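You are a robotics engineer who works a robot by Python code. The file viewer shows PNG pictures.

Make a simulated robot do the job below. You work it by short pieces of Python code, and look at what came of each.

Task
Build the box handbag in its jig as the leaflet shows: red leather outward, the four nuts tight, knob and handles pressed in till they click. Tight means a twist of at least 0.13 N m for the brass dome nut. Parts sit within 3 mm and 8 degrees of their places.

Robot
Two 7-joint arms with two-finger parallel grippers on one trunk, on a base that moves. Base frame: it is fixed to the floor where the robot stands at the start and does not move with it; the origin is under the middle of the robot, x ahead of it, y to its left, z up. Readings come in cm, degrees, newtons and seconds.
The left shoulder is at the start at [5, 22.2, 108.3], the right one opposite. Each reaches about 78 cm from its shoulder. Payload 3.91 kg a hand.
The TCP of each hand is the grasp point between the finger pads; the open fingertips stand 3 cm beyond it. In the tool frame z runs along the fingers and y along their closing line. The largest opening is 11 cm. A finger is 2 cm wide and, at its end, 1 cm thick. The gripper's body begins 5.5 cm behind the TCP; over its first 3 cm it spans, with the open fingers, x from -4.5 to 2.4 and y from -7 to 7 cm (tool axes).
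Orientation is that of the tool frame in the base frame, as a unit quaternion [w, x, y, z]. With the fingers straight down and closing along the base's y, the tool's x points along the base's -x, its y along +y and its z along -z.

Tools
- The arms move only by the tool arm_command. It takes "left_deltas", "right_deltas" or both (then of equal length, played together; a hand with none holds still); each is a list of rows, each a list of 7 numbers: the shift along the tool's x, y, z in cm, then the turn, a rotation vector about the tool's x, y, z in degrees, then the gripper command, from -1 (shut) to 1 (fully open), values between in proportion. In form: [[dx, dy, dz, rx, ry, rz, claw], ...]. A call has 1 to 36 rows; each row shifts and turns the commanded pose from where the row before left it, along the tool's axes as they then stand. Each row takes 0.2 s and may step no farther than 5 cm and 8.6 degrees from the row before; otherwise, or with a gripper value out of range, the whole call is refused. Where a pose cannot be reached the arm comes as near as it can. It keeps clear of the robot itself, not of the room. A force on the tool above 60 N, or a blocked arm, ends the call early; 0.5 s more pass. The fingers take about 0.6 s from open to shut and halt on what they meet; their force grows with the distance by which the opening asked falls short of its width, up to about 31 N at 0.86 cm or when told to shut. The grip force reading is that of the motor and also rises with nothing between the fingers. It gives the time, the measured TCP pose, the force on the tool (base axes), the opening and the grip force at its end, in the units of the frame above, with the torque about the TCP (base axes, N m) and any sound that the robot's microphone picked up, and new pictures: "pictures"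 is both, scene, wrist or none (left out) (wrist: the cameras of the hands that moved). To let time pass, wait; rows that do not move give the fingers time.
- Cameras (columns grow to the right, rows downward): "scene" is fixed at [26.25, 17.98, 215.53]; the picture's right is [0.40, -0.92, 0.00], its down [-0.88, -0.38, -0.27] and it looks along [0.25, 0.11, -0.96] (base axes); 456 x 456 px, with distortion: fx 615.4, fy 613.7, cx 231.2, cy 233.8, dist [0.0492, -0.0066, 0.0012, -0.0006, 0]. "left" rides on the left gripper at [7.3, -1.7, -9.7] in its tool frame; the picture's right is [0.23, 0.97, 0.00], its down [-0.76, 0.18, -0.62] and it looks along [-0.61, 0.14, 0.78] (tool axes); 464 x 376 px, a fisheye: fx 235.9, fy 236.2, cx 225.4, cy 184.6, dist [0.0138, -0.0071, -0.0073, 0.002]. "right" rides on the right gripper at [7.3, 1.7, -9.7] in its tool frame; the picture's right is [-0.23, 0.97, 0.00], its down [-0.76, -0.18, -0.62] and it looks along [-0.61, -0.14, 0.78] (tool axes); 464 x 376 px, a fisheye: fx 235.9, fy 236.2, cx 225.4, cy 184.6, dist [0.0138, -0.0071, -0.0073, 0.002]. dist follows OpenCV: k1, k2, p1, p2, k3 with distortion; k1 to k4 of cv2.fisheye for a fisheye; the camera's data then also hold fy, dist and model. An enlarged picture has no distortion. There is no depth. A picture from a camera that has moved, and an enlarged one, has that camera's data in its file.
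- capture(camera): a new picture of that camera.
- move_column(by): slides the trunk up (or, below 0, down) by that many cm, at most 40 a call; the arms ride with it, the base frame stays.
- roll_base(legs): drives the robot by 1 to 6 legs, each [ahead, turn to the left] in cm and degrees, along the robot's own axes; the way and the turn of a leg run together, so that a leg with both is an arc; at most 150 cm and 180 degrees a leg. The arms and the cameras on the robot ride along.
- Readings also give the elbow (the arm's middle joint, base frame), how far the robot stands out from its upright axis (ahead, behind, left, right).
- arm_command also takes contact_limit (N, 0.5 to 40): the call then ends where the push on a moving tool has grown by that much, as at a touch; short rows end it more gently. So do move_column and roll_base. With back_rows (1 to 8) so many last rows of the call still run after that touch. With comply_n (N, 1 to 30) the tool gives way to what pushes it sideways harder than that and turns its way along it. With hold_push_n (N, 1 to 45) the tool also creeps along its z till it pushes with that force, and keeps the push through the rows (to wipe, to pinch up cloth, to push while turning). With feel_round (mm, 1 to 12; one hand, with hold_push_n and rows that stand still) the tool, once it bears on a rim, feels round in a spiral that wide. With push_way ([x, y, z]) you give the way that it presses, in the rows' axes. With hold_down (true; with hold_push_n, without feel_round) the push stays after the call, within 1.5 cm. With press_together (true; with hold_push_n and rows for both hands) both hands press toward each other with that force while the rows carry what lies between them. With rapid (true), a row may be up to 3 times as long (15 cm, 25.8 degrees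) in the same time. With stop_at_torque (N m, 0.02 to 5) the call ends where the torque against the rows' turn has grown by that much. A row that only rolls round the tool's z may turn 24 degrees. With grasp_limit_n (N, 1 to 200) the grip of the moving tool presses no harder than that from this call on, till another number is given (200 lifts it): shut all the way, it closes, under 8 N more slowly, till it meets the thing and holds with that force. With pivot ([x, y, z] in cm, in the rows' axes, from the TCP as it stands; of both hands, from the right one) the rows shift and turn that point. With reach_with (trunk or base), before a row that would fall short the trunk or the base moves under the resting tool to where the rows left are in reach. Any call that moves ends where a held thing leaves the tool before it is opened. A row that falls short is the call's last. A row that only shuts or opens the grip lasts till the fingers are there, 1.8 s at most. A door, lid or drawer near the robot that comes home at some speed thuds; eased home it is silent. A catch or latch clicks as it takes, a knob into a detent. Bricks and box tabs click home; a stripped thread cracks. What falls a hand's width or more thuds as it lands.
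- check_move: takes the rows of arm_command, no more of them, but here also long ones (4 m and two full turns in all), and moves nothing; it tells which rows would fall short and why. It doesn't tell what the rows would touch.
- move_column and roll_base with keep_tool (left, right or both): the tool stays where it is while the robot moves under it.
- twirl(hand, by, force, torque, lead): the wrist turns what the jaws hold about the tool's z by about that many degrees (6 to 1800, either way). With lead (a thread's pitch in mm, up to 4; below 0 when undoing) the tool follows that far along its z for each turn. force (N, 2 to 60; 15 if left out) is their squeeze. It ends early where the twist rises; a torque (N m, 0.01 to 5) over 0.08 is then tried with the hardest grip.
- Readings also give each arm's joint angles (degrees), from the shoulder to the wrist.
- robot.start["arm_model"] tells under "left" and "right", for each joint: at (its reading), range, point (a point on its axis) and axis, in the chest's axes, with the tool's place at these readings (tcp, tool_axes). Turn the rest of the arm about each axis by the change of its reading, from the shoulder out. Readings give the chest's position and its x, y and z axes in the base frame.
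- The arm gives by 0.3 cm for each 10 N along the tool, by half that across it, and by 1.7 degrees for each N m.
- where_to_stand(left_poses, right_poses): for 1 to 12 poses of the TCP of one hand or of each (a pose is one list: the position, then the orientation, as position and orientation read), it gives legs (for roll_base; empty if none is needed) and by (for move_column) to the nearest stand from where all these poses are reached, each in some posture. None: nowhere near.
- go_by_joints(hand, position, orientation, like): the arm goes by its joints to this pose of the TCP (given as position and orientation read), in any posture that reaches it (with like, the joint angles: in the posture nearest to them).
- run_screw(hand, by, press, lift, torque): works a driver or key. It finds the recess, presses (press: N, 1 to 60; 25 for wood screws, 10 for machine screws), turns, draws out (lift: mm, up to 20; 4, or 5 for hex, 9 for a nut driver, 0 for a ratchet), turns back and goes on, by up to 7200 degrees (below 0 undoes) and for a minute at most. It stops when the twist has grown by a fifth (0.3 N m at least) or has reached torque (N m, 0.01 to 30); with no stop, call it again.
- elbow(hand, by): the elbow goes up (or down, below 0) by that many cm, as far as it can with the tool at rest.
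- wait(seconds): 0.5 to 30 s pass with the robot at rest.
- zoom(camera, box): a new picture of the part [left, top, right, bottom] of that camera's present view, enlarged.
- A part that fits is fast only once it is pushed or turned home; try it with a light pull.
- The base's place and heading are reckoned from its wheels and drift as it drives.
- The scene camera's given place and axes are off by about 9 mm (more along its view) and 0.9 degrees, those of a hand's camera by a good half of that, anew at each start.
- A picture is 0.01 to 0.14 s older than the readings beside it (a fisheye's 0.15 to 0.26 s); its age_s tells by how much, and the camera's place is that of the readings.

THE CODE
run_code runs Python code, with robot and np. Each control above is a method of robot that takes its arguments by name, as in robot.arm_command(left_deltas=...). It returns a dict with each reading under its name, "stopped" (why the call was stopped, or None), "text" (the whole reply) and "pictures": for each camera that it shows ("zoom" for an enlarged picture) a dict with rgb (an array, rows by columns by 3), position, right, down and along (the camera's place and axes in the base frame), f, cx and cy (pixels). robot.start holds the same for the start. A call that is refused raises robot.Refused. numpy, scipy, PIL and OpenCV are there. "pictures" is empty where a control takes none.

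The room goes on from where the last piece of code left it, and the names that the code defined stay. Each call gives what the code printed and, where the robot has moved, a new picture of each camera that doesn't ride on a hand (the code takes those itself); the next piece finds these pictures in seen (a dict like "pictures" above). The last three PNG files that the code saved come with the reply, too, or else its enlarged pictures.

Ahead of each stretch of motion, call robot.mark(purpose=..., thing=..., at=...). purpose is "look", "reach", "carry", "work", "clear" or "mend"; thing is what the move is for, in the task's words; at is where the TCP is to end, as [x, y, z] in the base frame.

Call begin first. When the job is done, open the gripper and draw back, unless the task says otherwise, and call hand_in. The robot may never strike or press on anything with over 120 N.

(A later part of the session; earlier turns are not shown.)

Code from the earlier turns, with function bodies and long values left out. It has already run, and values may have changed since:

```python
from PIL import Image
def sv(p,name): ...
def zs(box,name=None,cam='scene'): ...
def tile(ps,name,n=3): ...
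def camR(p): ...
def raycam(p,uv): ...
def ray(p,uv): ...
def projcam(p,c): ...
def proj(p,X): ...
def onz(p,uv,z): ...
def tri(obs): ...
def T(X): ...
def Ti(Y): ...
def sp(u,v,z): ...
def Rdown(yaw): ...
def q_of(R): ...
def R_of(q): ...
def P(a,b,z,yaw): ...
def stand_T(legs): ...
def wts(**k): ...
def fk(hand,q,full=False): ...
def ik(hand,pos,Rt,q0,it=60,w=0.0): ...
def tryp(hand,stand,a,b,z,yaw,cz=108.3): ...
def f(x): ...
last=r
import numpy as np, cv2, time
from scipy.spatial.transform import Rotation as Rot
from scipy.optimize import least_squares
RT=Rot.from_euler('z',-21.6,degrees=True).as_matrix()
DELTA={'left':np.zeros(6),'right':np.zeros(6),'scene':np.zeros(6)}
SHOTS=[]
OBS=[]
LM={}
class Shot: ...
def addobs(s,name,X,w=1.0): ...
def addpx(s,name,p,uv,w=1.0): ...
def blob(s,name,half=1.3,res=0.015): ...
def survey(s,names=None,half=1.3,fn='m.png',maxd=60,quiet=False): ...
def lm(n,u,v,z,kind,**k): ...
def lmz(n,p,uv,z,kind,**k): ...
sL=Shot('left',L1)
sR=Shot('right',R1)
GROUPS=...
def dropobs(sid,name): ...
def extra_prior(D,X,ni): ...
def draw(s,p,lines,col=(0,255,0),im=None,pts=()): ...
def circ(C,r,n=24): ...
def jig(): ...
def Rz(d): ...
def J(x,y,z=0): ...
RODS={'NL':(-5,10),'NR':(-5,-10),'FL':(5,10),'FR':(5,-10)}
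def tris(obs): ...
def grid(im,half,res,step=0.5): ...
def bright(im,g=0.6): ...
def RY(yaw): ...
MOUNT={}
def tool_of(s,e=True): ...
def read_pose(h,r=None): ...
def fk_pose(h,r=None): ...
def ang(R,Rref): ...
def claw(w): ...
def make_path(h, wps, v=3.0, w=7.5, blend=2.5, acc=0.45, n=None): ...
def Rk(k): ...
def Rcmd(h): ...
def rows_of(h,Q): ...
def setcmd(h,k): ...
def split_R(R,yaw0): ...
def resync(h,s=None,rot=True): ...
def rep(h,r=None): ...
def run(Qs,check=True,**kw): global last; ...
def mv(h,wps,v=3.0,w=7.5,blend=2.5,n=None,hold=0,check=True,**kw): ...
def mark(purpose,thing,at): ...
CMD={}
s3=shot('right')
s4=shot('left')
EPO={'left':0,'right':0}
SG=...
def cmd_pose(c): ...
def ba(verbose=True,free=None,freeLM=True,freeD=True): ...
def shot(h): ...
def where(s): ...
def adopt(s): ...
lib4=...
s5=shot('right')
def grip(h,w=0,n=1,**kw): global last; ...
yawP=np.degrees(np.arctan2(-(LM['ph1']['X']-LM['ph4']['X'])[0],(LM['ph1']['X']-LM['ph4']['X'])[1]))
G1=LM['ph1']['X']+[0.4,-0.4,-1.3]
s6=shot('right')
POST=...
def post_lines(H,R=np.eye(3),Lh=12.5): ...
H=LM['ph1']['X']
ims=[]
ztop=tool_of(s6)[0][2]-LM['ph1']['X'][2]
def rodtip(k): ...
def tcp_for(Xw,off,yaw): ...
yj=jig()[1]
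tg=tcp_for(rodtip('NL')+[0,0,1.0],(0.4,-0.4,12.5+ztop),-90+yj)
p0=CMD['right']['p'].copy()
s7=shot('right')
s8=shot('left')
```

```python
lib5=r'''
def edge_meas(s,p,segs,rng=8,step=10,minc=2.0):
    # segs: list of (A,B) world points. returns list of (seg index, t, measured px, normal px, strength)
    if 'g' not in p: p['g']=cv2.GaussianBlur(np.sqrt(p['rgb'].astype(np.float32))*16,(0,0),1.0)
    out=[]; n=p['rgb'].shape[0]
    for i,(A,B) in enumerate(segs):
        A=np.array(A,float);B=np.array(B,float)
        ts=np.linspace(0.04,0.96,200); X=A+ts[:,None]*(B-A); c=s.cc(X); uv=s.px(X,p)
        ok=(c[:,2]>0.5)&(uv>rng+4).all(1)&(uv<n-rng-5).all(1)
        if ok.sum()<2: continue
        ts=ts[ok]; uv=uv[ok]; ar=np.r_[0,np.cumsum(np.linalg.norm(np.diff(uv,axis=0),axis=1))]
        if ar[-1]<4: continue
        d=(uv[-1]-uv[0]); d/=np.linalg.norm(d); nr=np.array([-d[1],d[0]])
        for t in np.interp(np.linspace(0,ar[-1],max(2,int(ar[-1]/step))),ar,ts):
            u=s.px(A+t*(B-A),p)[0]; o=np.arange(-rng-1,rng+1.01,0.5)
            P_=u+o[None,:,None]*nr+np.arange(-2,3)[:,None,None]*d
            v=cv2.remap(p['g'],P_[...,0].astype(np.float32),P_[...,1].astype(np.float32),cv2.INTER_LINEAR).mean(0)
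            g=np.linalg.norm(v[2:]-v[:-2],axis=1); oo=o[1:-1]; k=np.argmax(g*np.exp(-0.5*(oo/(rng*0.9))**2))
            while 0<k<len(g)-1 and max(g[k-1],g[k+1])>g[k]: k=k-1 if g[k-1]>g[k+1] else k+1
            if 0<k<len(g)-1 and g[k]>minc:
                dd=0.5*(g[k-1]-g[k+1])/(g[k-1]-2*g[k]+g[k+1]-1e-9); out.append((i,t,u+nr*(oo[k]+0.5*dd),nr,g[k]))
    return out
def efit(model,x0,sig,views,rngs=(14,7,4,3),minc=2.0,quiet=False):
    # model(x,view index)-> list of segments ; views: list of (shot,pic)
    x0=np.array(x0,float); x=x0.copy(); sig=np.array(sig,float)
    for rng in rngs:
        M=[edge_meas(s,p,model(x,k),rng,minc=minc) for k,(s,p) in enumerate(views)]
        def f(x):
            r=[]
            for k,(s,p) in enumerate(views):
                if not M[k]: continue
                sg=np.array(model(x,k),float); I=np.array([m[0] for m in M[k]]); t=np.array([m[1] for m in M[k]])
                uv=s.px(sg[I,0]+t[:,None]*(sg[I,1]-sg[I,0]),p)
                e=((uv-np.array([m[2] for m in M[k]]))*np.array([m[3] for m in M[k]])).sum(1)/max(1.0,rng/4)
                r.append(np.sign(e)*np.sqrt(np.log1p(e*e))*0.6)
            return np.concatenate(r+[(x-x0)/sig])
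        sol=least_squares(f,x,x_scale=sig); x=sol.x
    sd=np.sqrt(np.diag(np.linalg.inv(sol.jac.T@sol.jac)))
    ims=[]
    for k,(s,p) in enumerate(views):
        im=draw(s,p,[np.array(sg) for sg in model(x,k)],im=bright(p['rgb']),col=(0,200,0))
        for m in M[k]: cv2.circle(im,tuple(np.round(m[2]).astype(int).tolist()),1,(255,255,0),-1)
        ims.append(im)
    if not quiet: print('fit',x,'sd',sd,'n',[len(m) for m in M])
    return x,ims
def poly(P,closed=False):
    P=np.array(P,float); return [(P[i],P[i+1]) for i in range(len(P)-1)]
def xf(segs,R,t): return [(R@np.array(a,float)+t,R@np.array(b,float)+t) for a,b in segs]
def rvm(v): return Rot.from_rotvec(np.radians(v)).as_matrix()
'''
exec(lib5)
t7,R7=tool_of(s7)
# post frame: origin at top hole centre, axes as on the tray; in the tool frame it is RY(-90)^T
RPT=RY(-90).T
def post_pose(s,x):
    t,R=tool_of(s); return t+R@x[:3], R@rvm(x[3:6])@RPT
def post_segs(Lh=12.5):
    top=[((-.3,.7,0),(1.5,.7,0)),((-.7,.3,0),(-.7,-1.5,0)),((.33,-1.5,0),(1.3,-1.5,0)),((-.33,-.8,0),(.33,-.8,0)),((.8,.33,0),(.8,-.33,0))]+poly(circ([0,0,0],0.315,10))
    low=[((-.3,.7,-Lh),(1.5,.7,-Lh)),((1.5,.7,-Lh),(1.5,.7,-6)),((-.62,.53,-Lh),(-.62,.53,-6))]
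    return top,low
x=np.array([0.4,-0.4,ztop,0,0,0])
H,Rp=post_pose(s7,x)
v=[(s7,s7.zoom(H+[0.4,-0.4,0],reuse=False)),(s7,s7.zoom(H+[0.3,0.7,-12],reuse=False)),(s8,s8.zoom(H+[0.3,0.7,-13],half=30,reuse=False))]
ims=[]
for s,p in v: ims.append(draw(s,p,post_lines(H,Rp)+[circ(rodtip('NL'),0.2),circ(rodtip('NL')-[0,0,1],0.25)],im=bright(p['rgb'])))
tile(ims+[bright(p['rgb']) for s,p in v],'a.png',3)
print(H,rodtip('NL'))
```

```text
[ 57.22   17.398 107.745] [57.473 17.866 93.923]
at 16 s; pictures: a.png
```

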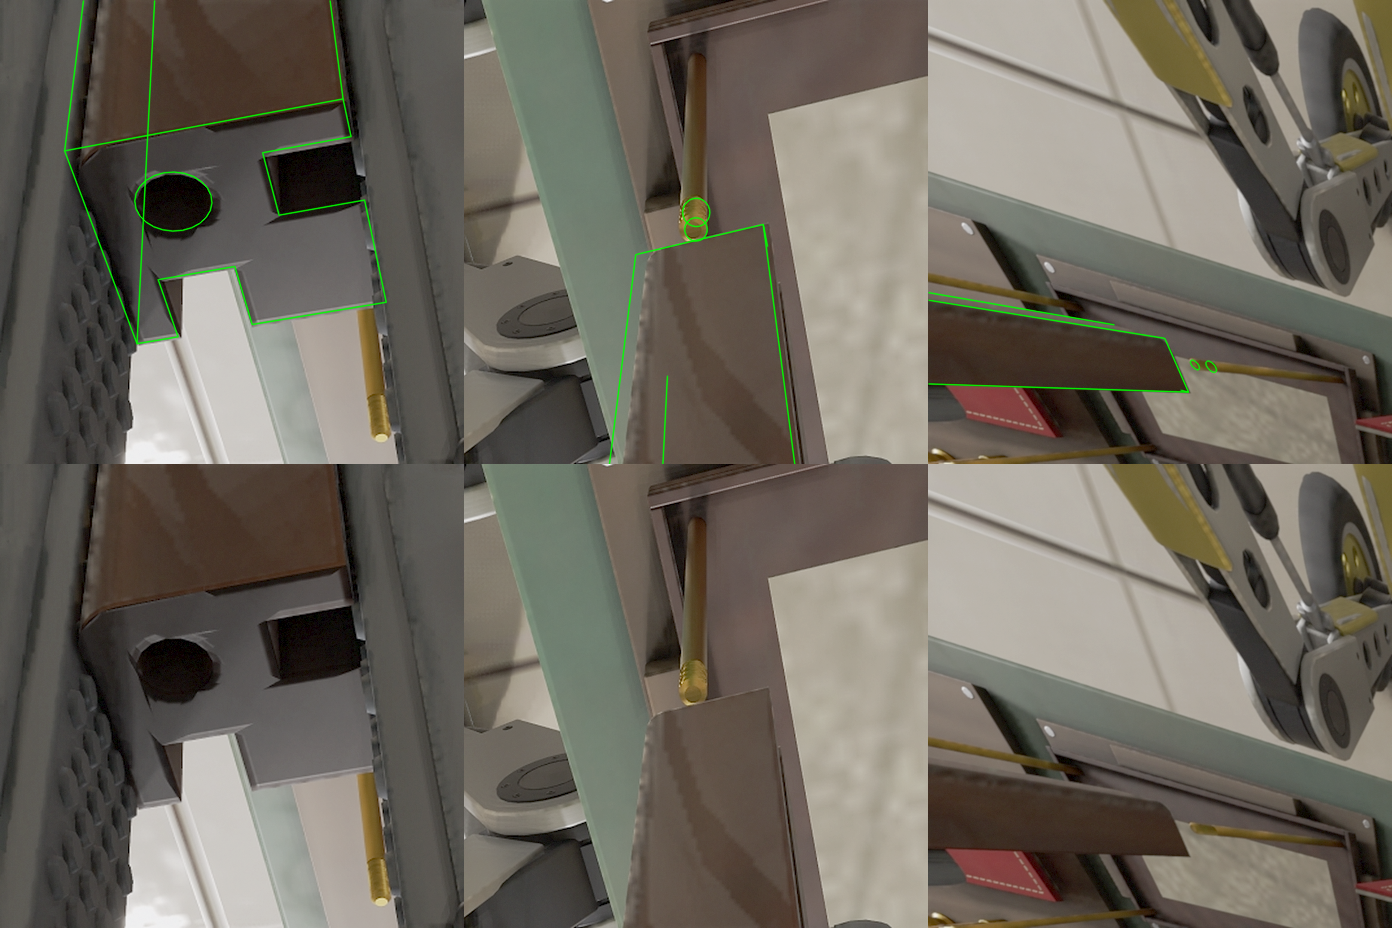

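```python
def fit_post(s,ztop,v=None,extra=()):
    x=np.array([0.4,-0.4,ztop,0,0,0]); H,Rp=post_pose(s,x)
    if v is None: v=[(s,s.zoom(H+Rp@[0.4,-0.4,0],reuse=False)),(s,s.zoom(H+Rp@[0.3,0.7,-12],reuse=False))]+list(extra)
    top,low=post_segs()
    low=[low[0],((1.5,.7,-12.5),(1.5,.7,-10.5)),((-.7,.33,-12.5),(-.7,.33,-7))]
    def model(x,k):
        H,Rp=post_pose(s,x)
        return xf(top if k==0 else (low if k==1 else [low[0],((1.5,.7,-12.5),(1.5,.7,-6))]),Rp,H)
    x,ims=efit(model,x,[0.15,0.1,0.04,0.4,1.0,0.4],v,rngs=(10,6,4,3))
    H,Rp=post_pose(s,x); return x,H,H+Rp@[0,0,-12.5],Rp,ims
x,H,B,Rp,ims=fit_post(s7,ztop,v); print(H,B,rodtip('NL'),ang(Rp,Rz(jig()[1])))
x,H,B,Rp,ims2=fit_post(s7,ztop,v[:2]); print(H,B,rodtip('NL'),ang(Rp,Rz(jig()[1])))
tile(ims+ims2,'a.png',3)
```

```text
fit [ 0.38  -0.387 -1.273 -0.234  0.069 -0.195] sd [0.015 0.006 0.018 0.066 0.059 0.228] n [74, 23, 18]
[ 57.233  17.379 107.752] [57.251 17.375 95.252] [57.473 17.866 93.923] [-0.017 -0.081  0.666]
fit [ 0.388 -0.385 -1.281 -0.315  0.053 -0.18 ] sd [0.015 0.007 0.019 0.065 0.06  0.23 ] n [74, 24]
[ 57.235  17.386 107.76 ] [57.27  17.379 95.26 ] [57.473 17.866 93.923] [-0.033 -0.162  0.651]
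at 16 s; pictures: a.png
```

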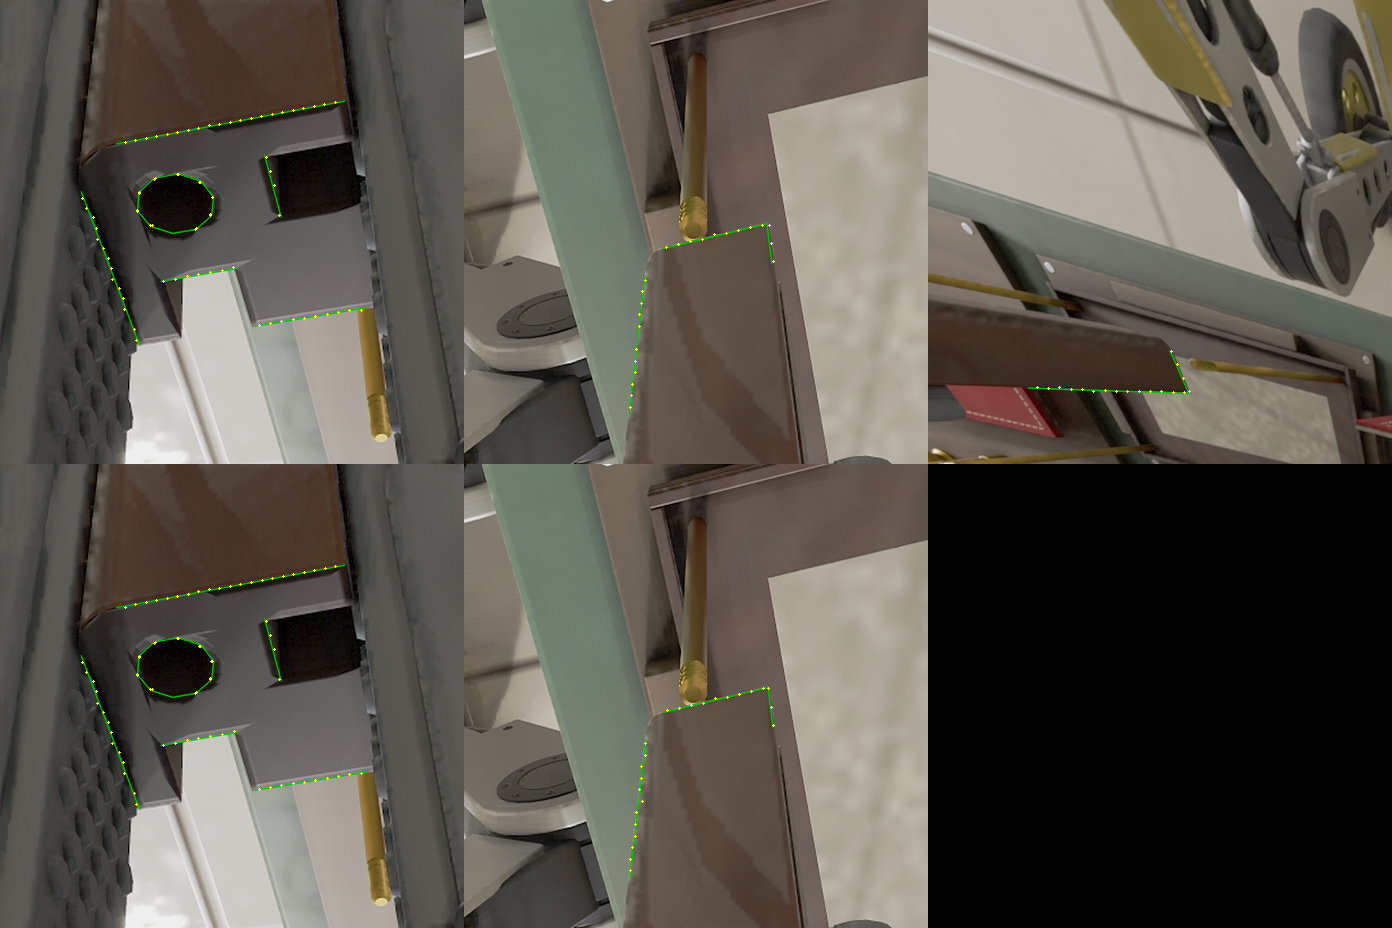

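```python
adopt(s7)
d=rodtip('NL')+[0,0,0.35]-(B+[-0.01,0,0])
tg=CMD['right']['p']+d
mark('carry','corner post',tg)
mv('right',[(tg,CMD['right']['yaw']-0.5)],v=1.0,hold=1)
def locate(h,names=None,half=0.6,fn=None):
    s=shot(h); survey(s,names,half=half,fn=fn,quiet=True); ba(free=[s.id],freeLM=False,freeD=False); where(s); return s
JL=['jNL','jNR','jFL','jFR','lFL','lFR','lNR','lNL','fNL','fNR','hNL','hNR','hFL','hFR','hN1','hF2','rNR','rFR','tNL','tFL']
s9=locate('right',JL)
x,H,B,Rp,ims=fit_post(s9,ztop); print(H,B,'need',rodtip('NL')-B,ang(Rp,Rz(jig()[1])))
tile(ims,'a.png',3)
```

```text
R t=16.9 p [ 57.78  17.58 105.43] yaw -90.0 F [-0.2 -0.5  0.6] M [-0.01  0.02  0.02] w 2.13 gf 31.5 q [119  -4 -85  93 -61  92   8] ["right joints allow a turn about the tool's z of: [200.0, -180.0]"]
n 15 median mrad 0.18 bad []
e [[-0.067  0.234  0.011  0.078  0.028  0.036]] sd [0.033 0.029 0.025 0.043 0.047 0.022] chain [[-0.061  0.232 -0.002  0.218  0.015  0.075]]
shot 9 tool at [ 57.772  17.718 105.489] yaw -89.93 tilt [0.131 0.167] | minus cmd [-0.061  0.232 -0.002] 0.08 [0.218 0.015]
fit [ 0.386 -0.384 -1.28  -0.344  0.08  -0.206] sd [0.016 0.007 0.019 0.067 0.065 0.237] n [74, 18]
[ 57.391  18.101 106.771] [57.43  18.147 94.271] need [ 0.044 -0.281 -0.348] [ 0.211 -0.177  0.252]
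at 17 s; pictures: scene, a.png
```

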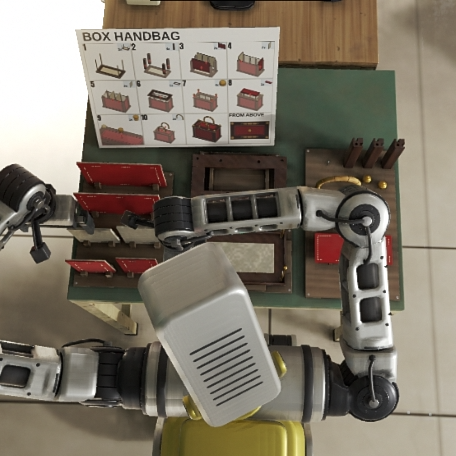

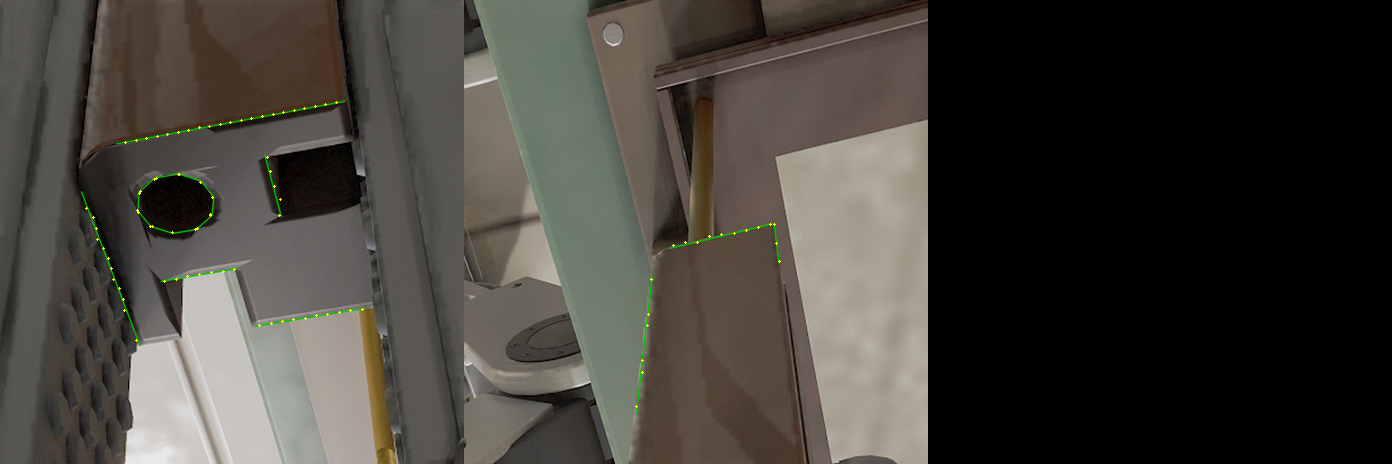

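```python
last=robot.wait(seconds=0.5); rep('right')
s10=locate('right',JL)
x,H,B,Rp,ims=fit_post(s10,ztop); print(H,B,'need',rodtip('NL')-B,ang(Rp,Rz(jig()[1])))
print(s7.reading['right_joint angles'],s9.reading['right_joint angles'],s10.reading['right_joint angles'])
for s in (s7,s9,s10): print(fk_pose('right',s.reading)[0],read_pose('right',s.reading)[0],tool_of(s,False)[0],tool_of(s)[0],s.reading['chest position'])
Image.fromarray(ims[1]).save('a.png')
```

```text
R t=17.4 p [ 57.79  17.58 105.43] yaw -90.0 F [ 0.2 -0.7 -0.7] M [0.02 0.01 0.01] w 2.13 gf 31.1 q [119  -4 -85  93 -61  92   8] []
n 15 median mrad 0.21 bad []
e [[-0.059  0.24   0.002  0.07   0.028  0.035]] sd [0.032 0.028 0.025 0.042 0.047 0.022] chain [[ 0.017  0.008 -0.006 -0.023  0.011 -0.016]]
shot 10 tool at [ 57.789  17.727 105.483] yaw -89.95 tilt [0.108 0.179] | minus cmd [-0.044  0.24  -0.008] 0.06 [0.195 0.027]
fit [ 0.386 -0.385 -1.28  -0.327  0.069 -0.2  ] sd [0.016 0.007 0.019 0.069 0.062 0.237] n [74, 19]
[ 57.408  18.11  106.766] [57.44  18.148 94.266] need [ 0.033 -0.282 -0.343] [ 0.177 -0.149  0.23 ]
[119.6, -2.6, -83.8, 93.2, -60.1, 92.6, 7.7] [118.7, -3.5, -84.8, 92.8, -61.1, 91.5, 8.0] [118.7, -3.5, -84.8, 92.8, -61.1, 91.5, 8.0]
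[ 57.427  17.093 106.519] [ 57.519  17.086 106.49 ] [ 57.678  16.88  106.458] [ 57.62   16.999 106.479] [24.39, 17.52, 108.43]
[ 57.668  17.626 105.533] [ 57.777  17.575 105.43 ] [ 57.839  17.472 105.487] [ 57.772  17.718 105.489] [24.4, 17.51, 108.43]
[ 57.668  17.626 105.533] [ 57.79   17.581 105.43 ] [ 57.848  17.475 105.49 ] [ 57.789  17.727 105.483] [24.4, 17.51, 108.43]
at 17 s; pictures: scene, a.png
```

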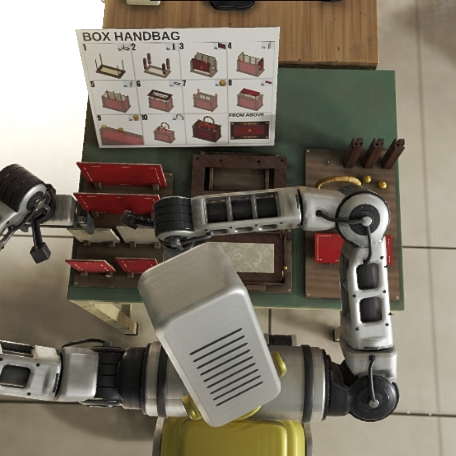

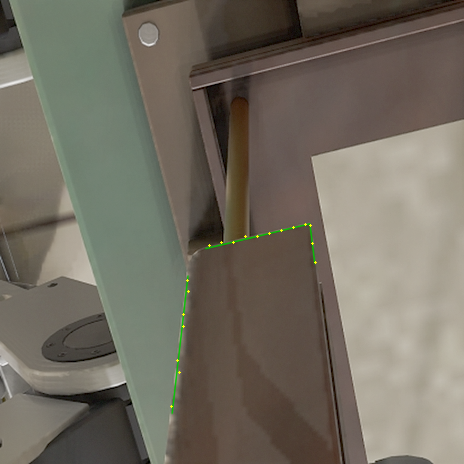

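```python
lib4=lib4.replace("sE=np.array([SG['cam']*(0.001 if s.cam=='scene' else 1) for s in SS])","lo=np.array([getattr(s,'loose',1) for s in SS]); sE=np.array([SG['cam']*(0.001 if s.cam=='scene' else 1) for s in SS])*lo[:,None]")
lib4=lib4.replace("(rr/SG['read']).ravel(),rob(cr/SG['chain']).ravel()","(rr/SG['read']/lo[hand][:,None]).ravel(),rob(cr/SG['chain']/np.array(cl).reshape(-1,1)).ravel()")
lib4=lib4.replace("    ch=[]\n","    ch=[]; cl=[]\n").replace("o=pr[-1]; ","o=pr[-1]; cl.append(max(getattr(s,'loose',1),getattr(o,'loose',1))); ")
_e=dict(EPO); exec(lib4); EPO.update(_e); SG['chain']=np.array([.06,.06,.06,.1,.1,.2])
for s,l in ((s3,2),(s4,1.5),(s5,3),(s7,3),(s10,3)): s.loose=l
need=rodtip('NL')-B
adopt(s10)
p=CMD['right']['p']+[need[0],need[1],0]
mark('carry','corner post',p+[0,0,-14.3])
mv('right',[(p+[0,0,-0.1],CMD['right']['yaw']-0.15),(p+[0,0,-2.0],)],v=0.3,blend=0.1,hold=2,contact_limit=4)
print(last['stopped'])
```

```text
R t=19.5 p [ 57.91  17.5  104.18] yaw -90.5 F [ 0.  -0.5  0.5] M [ 0.01 -0.02 -0.04] w 2.13 gf 30.6 q [118  -3 -86  94 -62  90   9] ["right joints allow a turn about the tool's z of: [200.0, -180.0]", "stopped in row 8 (right hand): the force on the tool changed by as much as was asked; the commanded pose now lies on the row's line, as far along as the tool got"]
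stopped in row 8 (right hand): the force on the tool changed by as much as was asked; the commanded pose now lies on the row's line, as far along as the tool got
at 20 s; pictures: scene
```

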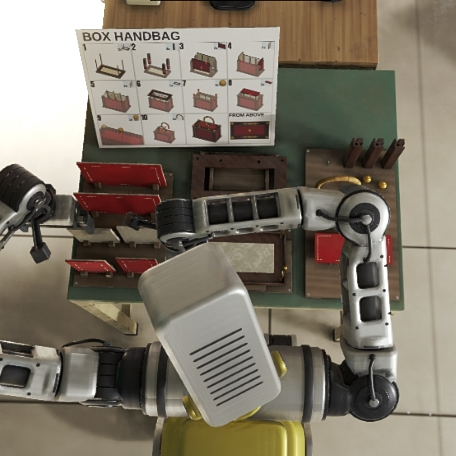

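```python
EPO['right']+=1
s11=locate('right',JL)
x,H,B,Rp,ims=fit_post(s11,ztop); print(H,B,'need',rodtip('NL')-B,ang(Rp,Rz(jig()[1])))
sl=shot('left'); survey(sl,['jNL','lFL','lFR','hNL','hNR','rNR','rNL'],half=0.6,fn=None,quiet=True); ba(free=[sl.id],freeLM=False,freeD=False)
p=sl.zoom(B,half=25,reuse=False)
tile(ims+[draw(sl,p,post_lines(H,Rp),im=bright(p['rgb']))],'a.png',3)
```

```text
n 15 median mrad 0.19 bad []
e [[-0.066  0.241  0.081  0.113  0.061  0.044]] sd [0.034 0.029 0.026 0.044 0.051 0.022] chain []
shot 11 tool at [ 57.883  17.571 104.12 ] yaw -90.42 tilt [0.055 0.183] | minus cmd [0.061 0.127 0.636] -0.32 [-0.053  0.004]
fit [ 0.384 -0.38  -1.278 -0.293  0.077 -0.256] sd [0.015 0.007 0.018 0.06  0.062 0.229] n [73, 22]
[ 57.51   17.956 105.399] [57.534 17.985 92.899] need [-0.061 -0.119  1.024] [ 0.13  -0.11  -0.182]
n 6 median mrad 0.07 bad []
e [[ 0.038  0.066 -0.065 -0.011  0.006  0.049]] sd [0.033 0.03  0.029 0.04  0.046 0.028] chain [[-0.001 -0.016 -0.019 -0.008 -0.013  0.007]]
at 20 s; pictures: a.png
```

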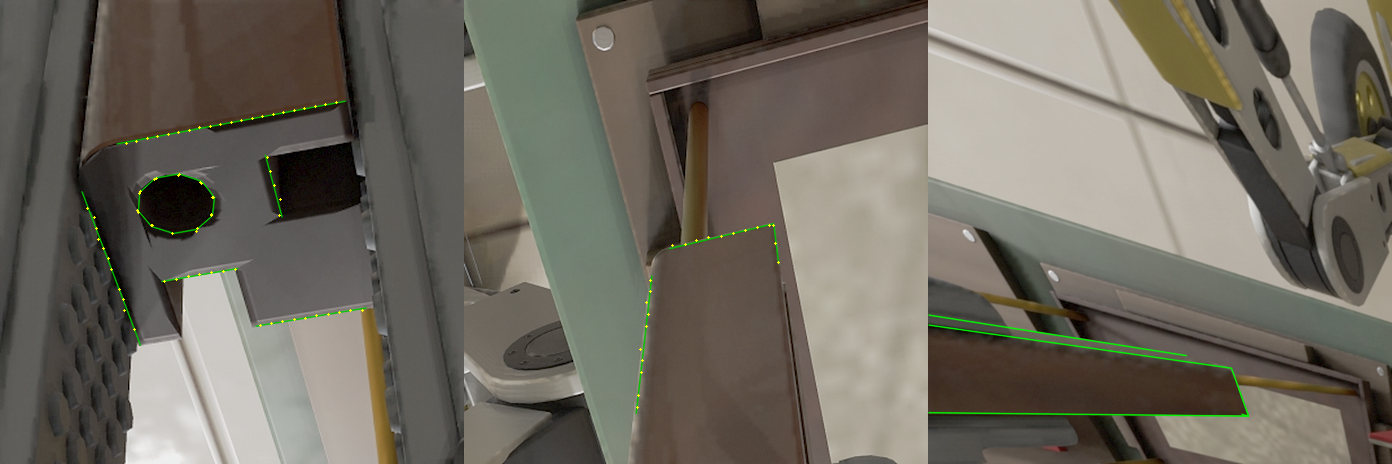

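```python
def adopt_now(s):
    h=s.cam; t,R=tool_of(s); y,tl=split_R(R,CMD[h]['yaw']); CMD[h].update(p=t,yaw=y,tilt=tl); EPO[h]+=1; s.nxt=(dict(CMD[h]),EPO[h])
adopt_now(s11)
p=CMD['right']['p']+[-0.05,-0.11,0]
dz=B[2]-jig()[0][2]; print(dz)
mark('carry','corner post',p+[0,0,-dz])
mv('right',[(p+[0,0,-0.3],),(p+[-0.0,0.0,-dz+1.2],)],v=0.5,blend=0.1,hold=2,contact_limit=8)
if last['stopped']: EPO['right']+=1
s12=locate('right',JL)
x,H,B,Rp,ims=fit_post(s12,ztop); print(H,B,'need',J(*RODS['NL'])-B,ang(Rp,Rz(jig()[1])))
tile(ims,'a.png',3)
```

```text
12.975924705099601
R t=20.6 p [ 57.79  17.27 104.19] yaw -90.6 F [ 0.4 -0.5 -0.2] M [ 0.01 -0.01  0.01] w 2.13 gf 31.2 q [118  -2 -86  95 -63  90  10] ["right joints allow a turn about the tool's z of: [200.0, -180.0]", "stopped in row 3 (right hand): the force on the tool changed by as much as was asked; the commanded pose now lies on the row's line, as far along as the tool got"]
n 15 median mrad 0.22 bad []
e [[0.027 0.192 0.078 0.133 0.015 0.109]] sd [0.034 0.029 0.026 0.044 0.051 0.022] chain []
shot 13 tool at [ 57.823  17.434 104.116] yaw -90.46 tilt [ 0.69  -0.166] | minus cmd [-0.011 -0.027 11.772] -0.05 [ 0.635 -0.348]
fit [ 0.378 -0.389 -1.271 -0.264  0.107 -0.31 ] sd [0.015 0.006 0.018 0.063 0.063 0.226] n [76, 22]
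[ 57.432  17.799 105.391] [57.526 17.973 92.892] need [ -0.053  -0.107 -12.969] [ 0.796 -0.429 -0.176]
at 21 s; pictures: scene, a.png
```

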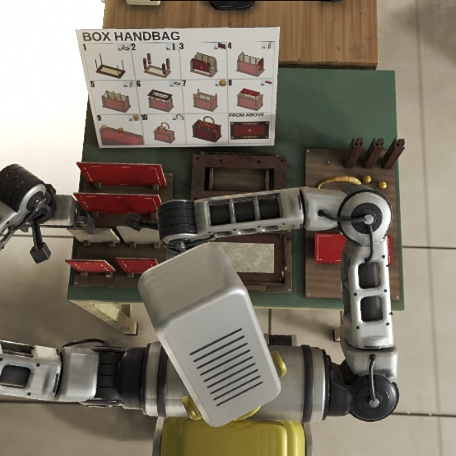

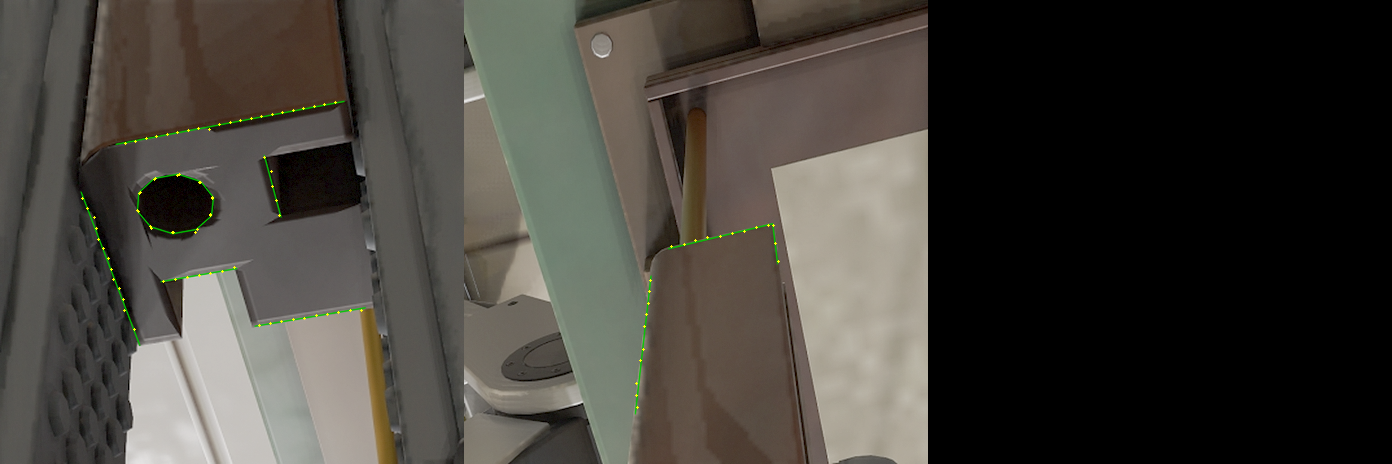

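```python
for s in (s10,s11,s12):
    print(split_R(read_pose('right',s.reading)[1],-90),split_R(tool_of(s,False)[1],-90),split_R(fk_pose('right',s.reading)[1],-90),s.reading['right_joint angles'],s.reading['time'])
print(last['text'])
vs=survey(s12,['jNL','lNL','lFL','lFR','jFL'],half=0.6,fn='a.png')
```

```text
(np.float64(-89.99728722492104), array([-0.034,  0.254,  0.   ])) (np.float64(-89.98372414881892), array([0.037, 0.151, 0.   ])) (np.float64(-89.95080699569657), array([0.026, 0.133, 0.   ])) [118.7, -3.5, -84.8, 92.8, -61.1, 91.5, 8.0] 17.4
(np.float64(-90.50496737309072), array([-0.064,  0.095,  0.   ])) (np.float64(-90.46167453213198), array([-0.059,  0.122,  0.   ])) (np.float64(-90.47809224883063), array([0.074, 0.162, 0.   ])) [117.5, -3.1, -86.0, 94.4, -62.3, 90.0, 9.0] 19.5
(np.float64(-90.56981607217867), array([ 0.541, -0.189,  0.   ])) (np.float64(-90.57195023279742), array([ 0.556, -0.182,  0.   ])) (np.float64(-90.66524476655998), array([ 0.583, -0.215,  0.   ])) [117.5, -2.5, -85.9, 95.3, -62.7, 89.5, 9.5] 20.6
time: 20.6
left_position: [41.5, 60.49, 108.44]
left_orientation: [0.0, -0.187, 0.982, -0.001]
left_ft_force: [-0.6, -0.1, 0.2]
left_moment: [-0.01, -0.01, -0.02]
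left_grip_width: 11.0
left_grip_force: 0.0
left_joint angles: [-1.2, 117.8, 24.6, 115.3, -54.9, 96.7, -146.2]
left_elbow: [13.67, 64.95, 122.96]
right_position: [47.38, 37.33, 104.19]
right_orientation: [-0.003, 0.566, 0.824, 0.004]
right_ft_force: [0.6, -0.3, -0.2]
right_moment: [0.01, -0.01, 0.01]
right_grip_width: 2.13
right_grip_force: 31.2
right_joint angles: [117.5, -2.5, -85.9, 95.3, -62.7, 89.5, 9.5]
right_elbow: [60.53, 11.31, 122.11]
right joints allow a turn about the tool's z of: [200.0, -180.0]
trunk travel left (down, up): [-32.6, 15.6]
robot x, y, heading: [24.53, 17.65, 21.7]
stands out: [37.7, 29.3, 55.5, 29.3]
chest position: [24.39, 17.51, 108.42]
chest axes: [[0.9296, 0.3685, 0.0001], [-0.3685, 0.9296, 0.0], [0.0, -0.0001, 1.0]]
stopped in row 3 (right hand): the force on the tool changed by as much as was asked; the commanded pose now lies on the row's line, as far along as the tool got
13 jNL [-0.002  0.014]; 13 lNL [0.008 0.023]; 13 lFL [ 0.008 -0.008]; 13 lFR [-0.007  0.004]; 13 jFL [-0.    -0.015];
at 21 s; pictures: a.png
```

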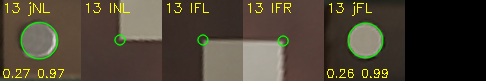

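```python
def rep(h,r=None):
    r=r or last; p,R=read_pose(h,r); y,tl=split_R(R,CMD[h]['yaw'])
    extra=[l[:150] for l in r['text'].split('\n') if not l.startswith(('time','left_','right_','trunk','robot x','stands','chest','left joints','right joints'))]
    print('%s t=%.1f p'%(h[0].upper(),r['time']),np.round(p,2),'yaw %.1f'%y,'tilt',np.round(tl[:2],1),'F',np.round(RT@r[h+'_ft_force'],1),'M',np.round(RT@r[h+'_moment'],2),'w',r[h+'_grip_width'],'gf',r[h+'_grip_force'],'q',np.round(r[h+'_joint angles']).astype(int),extra)
def tool_for(Xw,Rw,xin,Rin,yaw0):
    # tool pose that puts the held part's point xin (tool frame) at Xw, with part axes Rin (tool frame) along Rw
    R=Rw@Rin.T; y,tl=split_R(R,yaw0); return np.array(Xw)-R@xin,y,tl
adopt_now(s12)
xin=np.array([0.384,-0.384,-1.277]); Rin=rvm([-0.3,0.08,-0.22])@RPT; Bin=xin+Rin@[0,0,-12.5]
pt,y,tl=tool_for(J(*RODS['NL'],13.25),Rz(jig()[1]),Bin,Rin,-90); print(pt,y,tl,CMD['right'])
mark('mend','corner post',pt)
mv('right',[(CMD['right']['p']+[0,0,0.25],),(pt,y,None,tl)],v=0.3,blend=0.1,hold=2)
s13=locate('right',JL)
x,H,B,Rp,ims=fit_post(s13,ztop); print(H,B,'need',J(*RODS['NL'],13)-B,ang(Rp,Rz(jig()[1])))
```

```text
[ 57.849  17.479 104.395] -90.19884586930607 [-0.08  0.3   0.  ] {'p': array([ 57.823,  17.434, 104.116]), 'yaw': np.float64(-90.46354460831465), 'tilt': array([ 0.69 , -0.166,  0.   ]), 'w': 0.0}
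R t=21.8 p [ 57.89  17.29 104.33] yaw -90.0 tilt [-0.7  0.5] F [-0.5 -0.2 -0.4] M [0.08 0.07 0.01] w 2.13 gf 30.9 q [118  -3 -86  94 -62  91   8] []
n 6 median mrad 0.46 bad []
e [[-0.159  0.235  0.092  0.277 -0.049  0.079]] sd [0.035 0.035 0.029 0.057 0.052 0.04 ] chain [[ 0.07   0.02  -0.036 -0.422  0.115  0.211]]
shot 14 tool at [ 57.919  17.499 104.359] yaw -89.99 tilt [-0.503  0.414] | minus cmd [ 0.07   0.02  -0.036] 0.21 [-0.423  0.114]
fit [ 0.386 -0.382 -1.281 -0.204  0.078 -0.21 ] sd [0.016 0.007 0.019 0.062 0.06  0.238] n [70, 24]
[ 57.546  17.897 105.639] [57.5   17.804 93.14 ] need [-0.027  0.062 -0.217] [-0.423  0.21   0.201]
at 22 s; pictures: scene, 286_zoom.png, 287_zoom.png, 288_zoom.png
```

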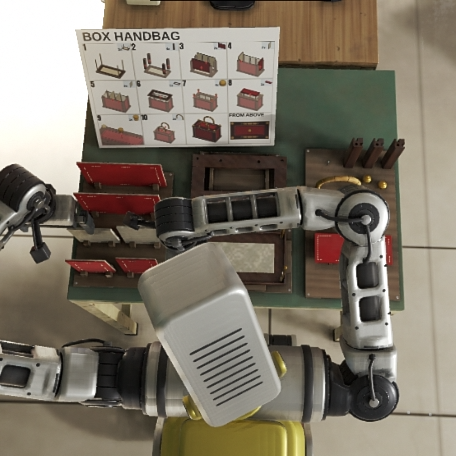

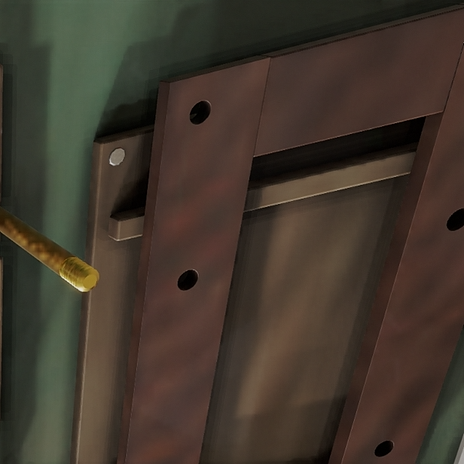

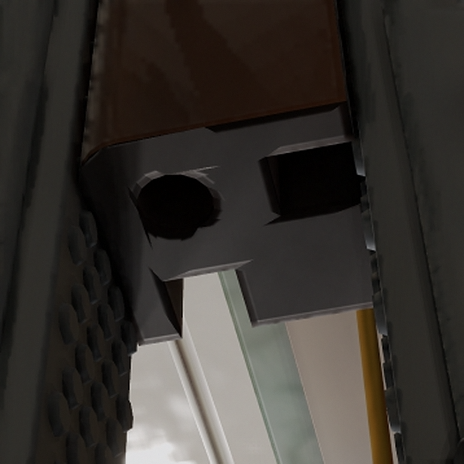

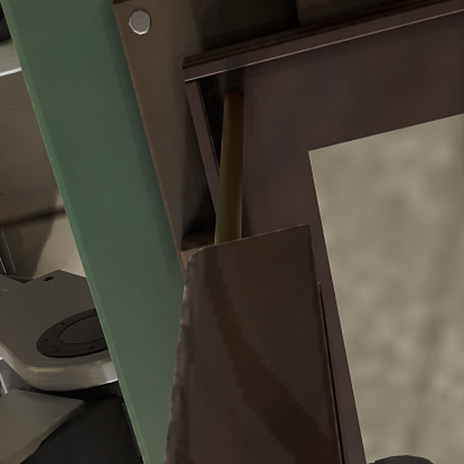

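```python
def relocate(s,names=None,half=0.6,fn=None):
    survey(s,names,half=half,fn=fn,quiet=True); ba(free=[s.id],freeLM=False,freeD=False); where(s)
def locate(h,names=None,half=0.8,fn='m.png'):
    s=shot(h); survey(s,names,half=half,fn=None,quiet=True); ba(False,free=[s.id],freeLM=False,freeD=False)
    survey(s,names,half=0.6,fn=None,quiet=True); ba(False,free=[s.id],freeLM=False,freeD=False)
    ob=[o for o in OBS if o[0]==s.id]
    res=[1000*np.linalg.norm(np.cross(o[2],s.cc(LM[o[1]]['X'])[0]/np.linalg.norm(s.cc(LM[o[1]]['X'])))) for o in ob]
    print('n',len(ob),'res',np.round(sorted(res),1)); where(s); return s
s13.epo=-5
relocate(s13,JL)
x,H,B,Rp,ims=fit_post(s13,ztop); print(H,B,'need',J(*RODS['NL'],13)-B,ang(Rp,Rz(jig()[1])))
last=robot.wait(seconds=0.5); rep('right')
p=s13.zoom(rodtip('FL'),half=15,reuse=False)
tile([draw(s13,p,[circ(J(*RODS['FL'],h),0.25) for h in (12,13,14)]),p['rgb']],'a.png',2)
```

```text
n 17 median mrad 0.45 bad []
e [[-0.146  0.255  0.086  0.314 -0.051  0.095]] sd [0.034 0.03  0.028 0.048 0.052 0.024] chain []
shot 14 tool at [ 57.935  17.526 104.348] yaw -89.97 tilt [-0.466  0.411] | minus cmd [ 0.085  0.046 -0.047] 0.23 [-0.386  0.111]
fit [ 0.388 -0.379 -1.282 -0.188  0.076 -0.175] sd [0.016 0.007 0.019 0.062 0.06  0.238] n [73, 24]
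[ 57.564  17.924 105.629] [57.516 17.839 93.13 ] need [-0.042  0.028 -0.207] [-0.389  0.223  0.182]
R t=22.3 p [ 57.88  17.29 104.32] yaw -90.0 tilt [-0.7  0.4] F [ 0.4  1.  -0.6] M [0.07 0.02 0.06] w 2.13 gf 31.1 q [118  -3 -86  94 -62  91   8] []
at 22 s; pictures: scene, a.png
```

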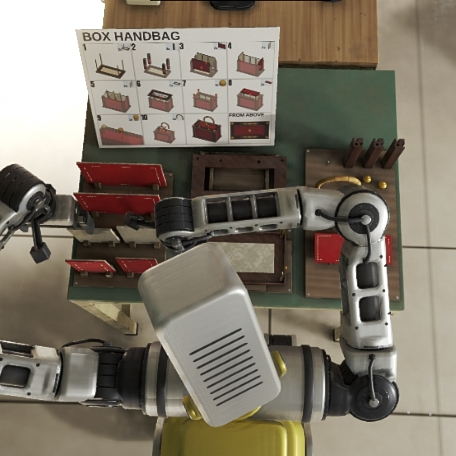

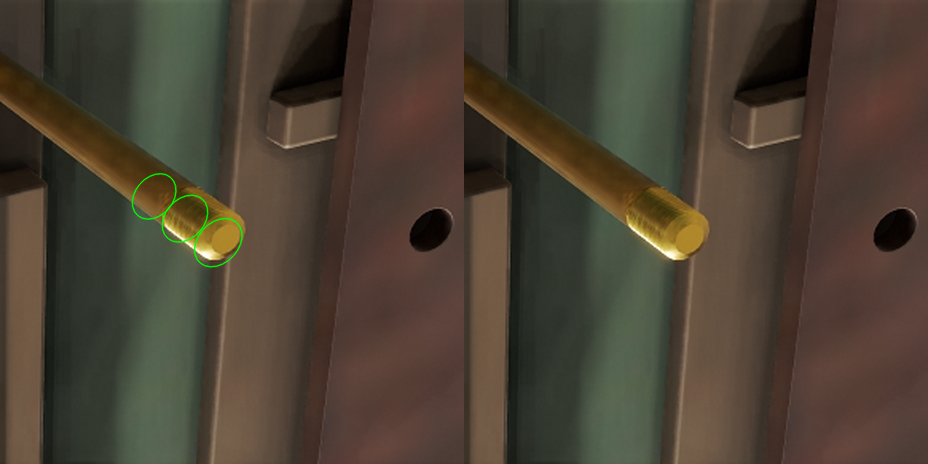

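```python
FIX=['jNL','jNR','jFL','jFR','fNL','fNR','hNL','hNR','hFL','hFR','hN1','hN2','hF1','hF2','rNR','rFR','tNL','tFL']
def resid(s):
    for o in OBS:
        if o[0]==s.id:
            R,t=s.pose(); d=R@o[2]; X=LM[o[1]]['X']; print(o[1],np.round((t+d*(X[2]-t[2])/d[2]-X)[:2],3),end='; ')
    print()
for s in (s7,s9,s11,s12,s13):
    keep=[o for o in OBS if o[0]==s.id and o[1][0]=='l']
    for o in keep: dropobs(s.id,o[1])
    ba(False,free=[s.id],freeLM=False,freeD=False); OBS.extend(keep); where(s); resid(s)
```

```text
shot 7 tool at [ 57.638  16.991 106.492] yaw -89.51 tilt [-0.074  0.186] | minus cmd [-0.25  -0.341  0.068] 0.43 [-0.074  0.186]
jNL [0.002 0.   ]; jFL [-0.004 -0.008]; jFR [-0.003  0.002]; fNL [-0.002  0.004]; fNR [-0. -0.]; hNL [0.002 0.006]; hN1 [0.004 0.001]; hN2 [-0.005  0.008]; hNR [-0.009  0.014]; hFL [-0.002  0.005]; hF1 [ 0.013 -0.002]; hF2 [ 0.019 -0.012]; hFR [-0.001 -0.008]; tFL [-0.007 -0.008]; rNR [ 0.002 -0.005]; rFR [-0.006  0.001]; lFL [ 0.001 -0.009]; lFR [-0.001  0.007]; lNL [ 0.011 -0.009]; 
shot 9 tool at [ 57.767  17.72  105.486] yaw -89.93 tilt [0.13  0.157] | minus cmd [-0.066  0.234 -0.006] 0.07 [0.217 0.005]
jNL [0.002 0.002]; jFL [ 0.003 -0.023]; jFR [-0.002  0.004]; fNL [ 0.009 -0.013]; fNR [-0.003 -0.007]; hNL [ 0.004 -0.001]; hNR [-0.007  0.008]; hFL [0.009 0.002]; hFR [-0.015  0.018]; hN1 [-0.003  0.009]; hF2 [0.007 0.014]; rNR [-0.001 -0.006]; rFR [-0.002 -0.   ]; tFL [-0.009 -0.01 ]; lFR [-0.007  0.01 ]; 
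shot 11 tool at [ 57.879  17.57  104.115] yaw -90.42 tilt [0.059 0.172] | minus cmd [0.056 0.126 0.632] -0.32 [-0.048 -0.007]
jNL [0.003 0.007]; jFL [-0.001 -0.014]; jFR [-0.005  0.01 ]; fNL [ 0.001 -0.002]; fNR [-0.007  0.   ]; hNL [ 0.006 -0.005]; hNR [-0.003 -0.001]; hFL [-0.009 -0.005]; hFR [-0.003  0.002]; hN1 [-0.002  0.009]; hF2 [0.016 0.005]; rNR [ 0.004 -0.006]; rFR [-0.004  0.003]; tFL [ 0.017 -0.027]; lFR [-0.013  0.022]; 
shot 13 tool at [ 57.818  17.433 104.114] yaw -90.47 tilt [ 0.694 -0.174] | minus cmd [-0.015 -0.028 11.77 ] -0.05 [ 0.639 -0.356]
jFR [0.006 0.   ]; fNL [ 0.006 -0.003]; fNR [ 0.01  -0.007]; hNL [ 0.001 -0.004]; hNR [-0.019  0.01 ]; hFL [-0.002  0.001]; hFR [-0.01   0.002]; hN1 [-0.004  0.003]; hF2 [0.008 0.   ]; rNR [ 0.004 -0.004]; rFR [-0.011 -0.004]; tFL [ 0.016 -0.026]; jNL [-0.003  0.016]; jFL [-0.001 -0.015]; lNL [0.006 0.024]; lFL [ 0.006 -0.006]; lFR [-0.01   0.007]; 
shot 14 tool at [ 57.942  17.511 104.368] yaw -89.95 tilt [-0.462  0.442] | minus cmd [ 0.092  0.032 -0.027] 0.25 [-0.382  0.142]
jNL [0.014 0.013]; jFL [-0.002 -0.02 ]; jFR [ 0.013 -0.043]; fNL [ 0.004 -0.004]; fNR [ 0.016 -0.031]; hNL [-0.009  0.011]; hNR [ 0.005 -0.014]; hFL [-0.041  0.021]; hFR [-0.012  0.009]; hN1 [-0.001  0.009]; hF2 [-0.    0.01]; rNR [0.017 0.003]; rFR [-0.055 -0.02 ]; tFL [ 0.003 -0.029]; lFL [-0.026 -0.033]; lFR [ 0.014 -0.06 ]; lNL [ 0.004 -0.039];
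at 22 s; pictures: none, as the robot has not moved
```

```python
adopt_now(s13)
pt,y,tl=tool_for(J(*RODS['NL'],12.9),Rz(jig()[1]),Bin,Rin,-90)
tl=tl+0.25*(CMD['right']['tilt']-tl)
Rn=rvm(tl)@RY(y); p1=J(*RODS['NL'],12.9)-Rn@Bin
print(p1,CMD['right']['p'],tl)
mark('carry','corner post',p1+[0,0,-12])
mv('right',[(p1,y,None,tl),(p1+[0,0,-11.7],)],v=0.5,blend=0.1,hold=2,contact_limit=8)
```

```text
[ 57.856  17.498 104.045] [ 57.942  17.511 104.368] [-0.175  0.336  0.   ]
R t=23.5 p [ 57.77  17.3  104.27] yaw -90.0 tilt [-0.6  0.3] F [-0.4 -0.3  1.1] M [ 0.01 -0.02  0.01] w 2.13 gf 30.8 q [117  -3 -86  94 -62  91   9] ["stopped in row 3 (right hand): the force on the tool changed by as much as was asked; the commanded pose now lies on the row's line, as far along as t"]
at 24 s; pictures: scene
```

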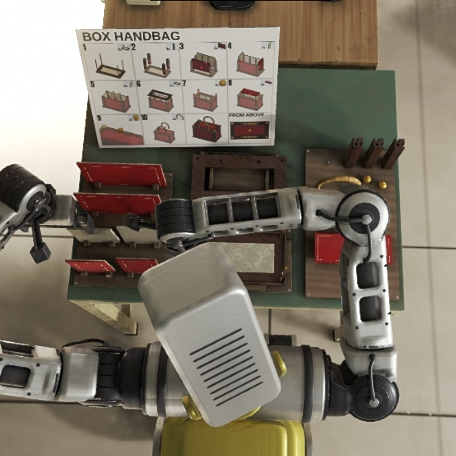

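```python
EPO['right']+=1
last=robot.wait(seconds=0.5); rep('right')
s14=locate('right',FIX); survey(s14,GROUPS['l'],half=0.6,fn=None)
sl=locate('left',FIX+['rNL'])
x,H,B,Rp,ims=fit_post(s14,ztop); print(H,B,'need',J(*RODS['NL'],13)-B,ang(Rp,Rz(jig()[1])))
p=sl.zoom(B,half=14,reuse=False); p2=s14.zoom(B+[0,0.7,-1],half=16,reuse=False)
rodl=[np.array([J(-5+dx,10,0),J(-5+dx,10,14)]) for dx in (-0.25,0.25)]+[circ(J(-5,10,h),0.25) for h in (0,12,13,14)]
tile([draw(sl,p,post_lines(H,Rp)+rodl,im=bright(p['rgb'])),draw(s14,p2,post_lines(H,Rp)+rodl,im=bright(p2['rgb'])),bright(p['rgb']),bright(p2['rgb'])],'a.png',2)
```

```text
R t=24.0 p [ 57.79  17.31 104.27] yaw -90.0 tilt [-0.6  0.4] F [-0.7  0.3  0.7] M [ 0.03 -0.04 -0.02] w 2.13 gf 30.7 q [117  -3 -86  94 -62  91   9] []
n 16 res [0.  0.1 0.1 0.1 0.1 0.1 0.2 0.2 0.2 0.2 0.2 0.3 0.3 0.3 0.3 0.4]
shot 15 tool at [ 57.831  17.449 104.14 ] yaw -89.96 tilt [-0.458  0.441] | minus cmd [-0.026 -0.049 11.795] 0.23 [-0.283  0.105]
15 lFL [-0.052 -0.04 ]; 15 lFR [ 0.007 -0.023]; 15 lNR None; 15 lNL [-0.038 -0.052]; 
n 10 res [0.  0.  0.  0.1 0.1 0.1 0.1 0.2 0.2 0.5]
shot 16 tool at [ 60.909  40.942 108.47 ] yaw -0.03 tilt [ 0.004 -0.028] | minus cmd [-0.019 -0.009 -0.011] 0.01 [ 0.006 -0.019]
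fit [ 0.385 -0.377 -1.283 -0.13   0.073 -0.187] sd [0.015 0.007 0.018 0.069 0.06  0.231] n [70, 24]
[ 57.463  17.844 105.423] [57.395 17.76  92.924] need [ 0.079  0.106 -0.001] [-0.384  0.312  0.202]
at 24 s; pictures: scene, a.png
```

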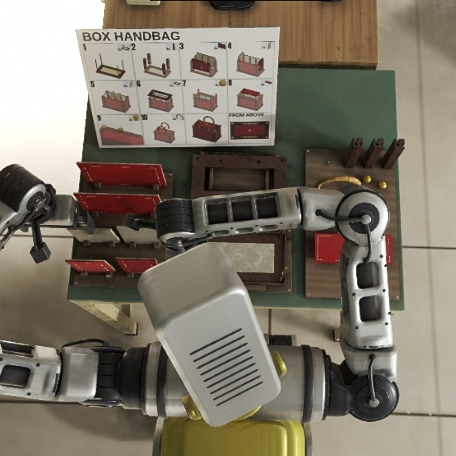

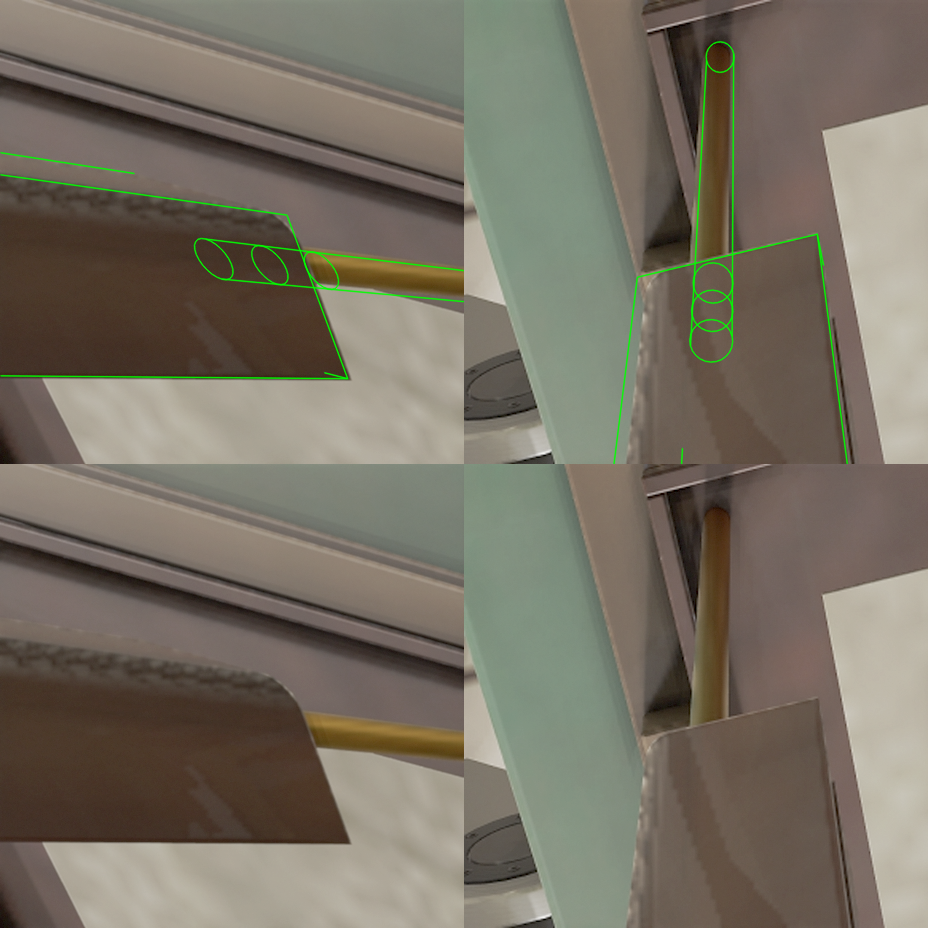

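```python
adopt_now(s14)
def still(h,n=3,**kw):
    global last
    last=robot.arm_command(**{h+'_deltas':[[0,0,0,0,0,0,claw(CMD[h]['w'])]]*n},**kw); rep(h); EPO[h]+=1; return last
mark('work','corner post',CMD['right']['p']+[0,0,-8])
r=still('right',3,hold_push_n=6,feel_round=2.5); print(r['text'].split('\n')[-2:])
```

```text
R t=33.8 p [57.95 17.24 96.23] yaw -90.5 tilt [-0.4  0.8] F [-1.   1.4  0.2] M [ 0.06 -0.01 -0.02] w 2.13 gf 31.5 q [110  -4 -94 100 -70  82  12] ['the right tool went since the first touch: [0.11, 0.05, -8.01]']
['chest position: [24.39, 17.52, 108.43]', 'chest axes: [[0.9296, 0.3685, 0.0], [-0.3685, 0.9296, 0.0], [0.0, 0.0, 1.0]]']
at 34 s; pictures: scene
```

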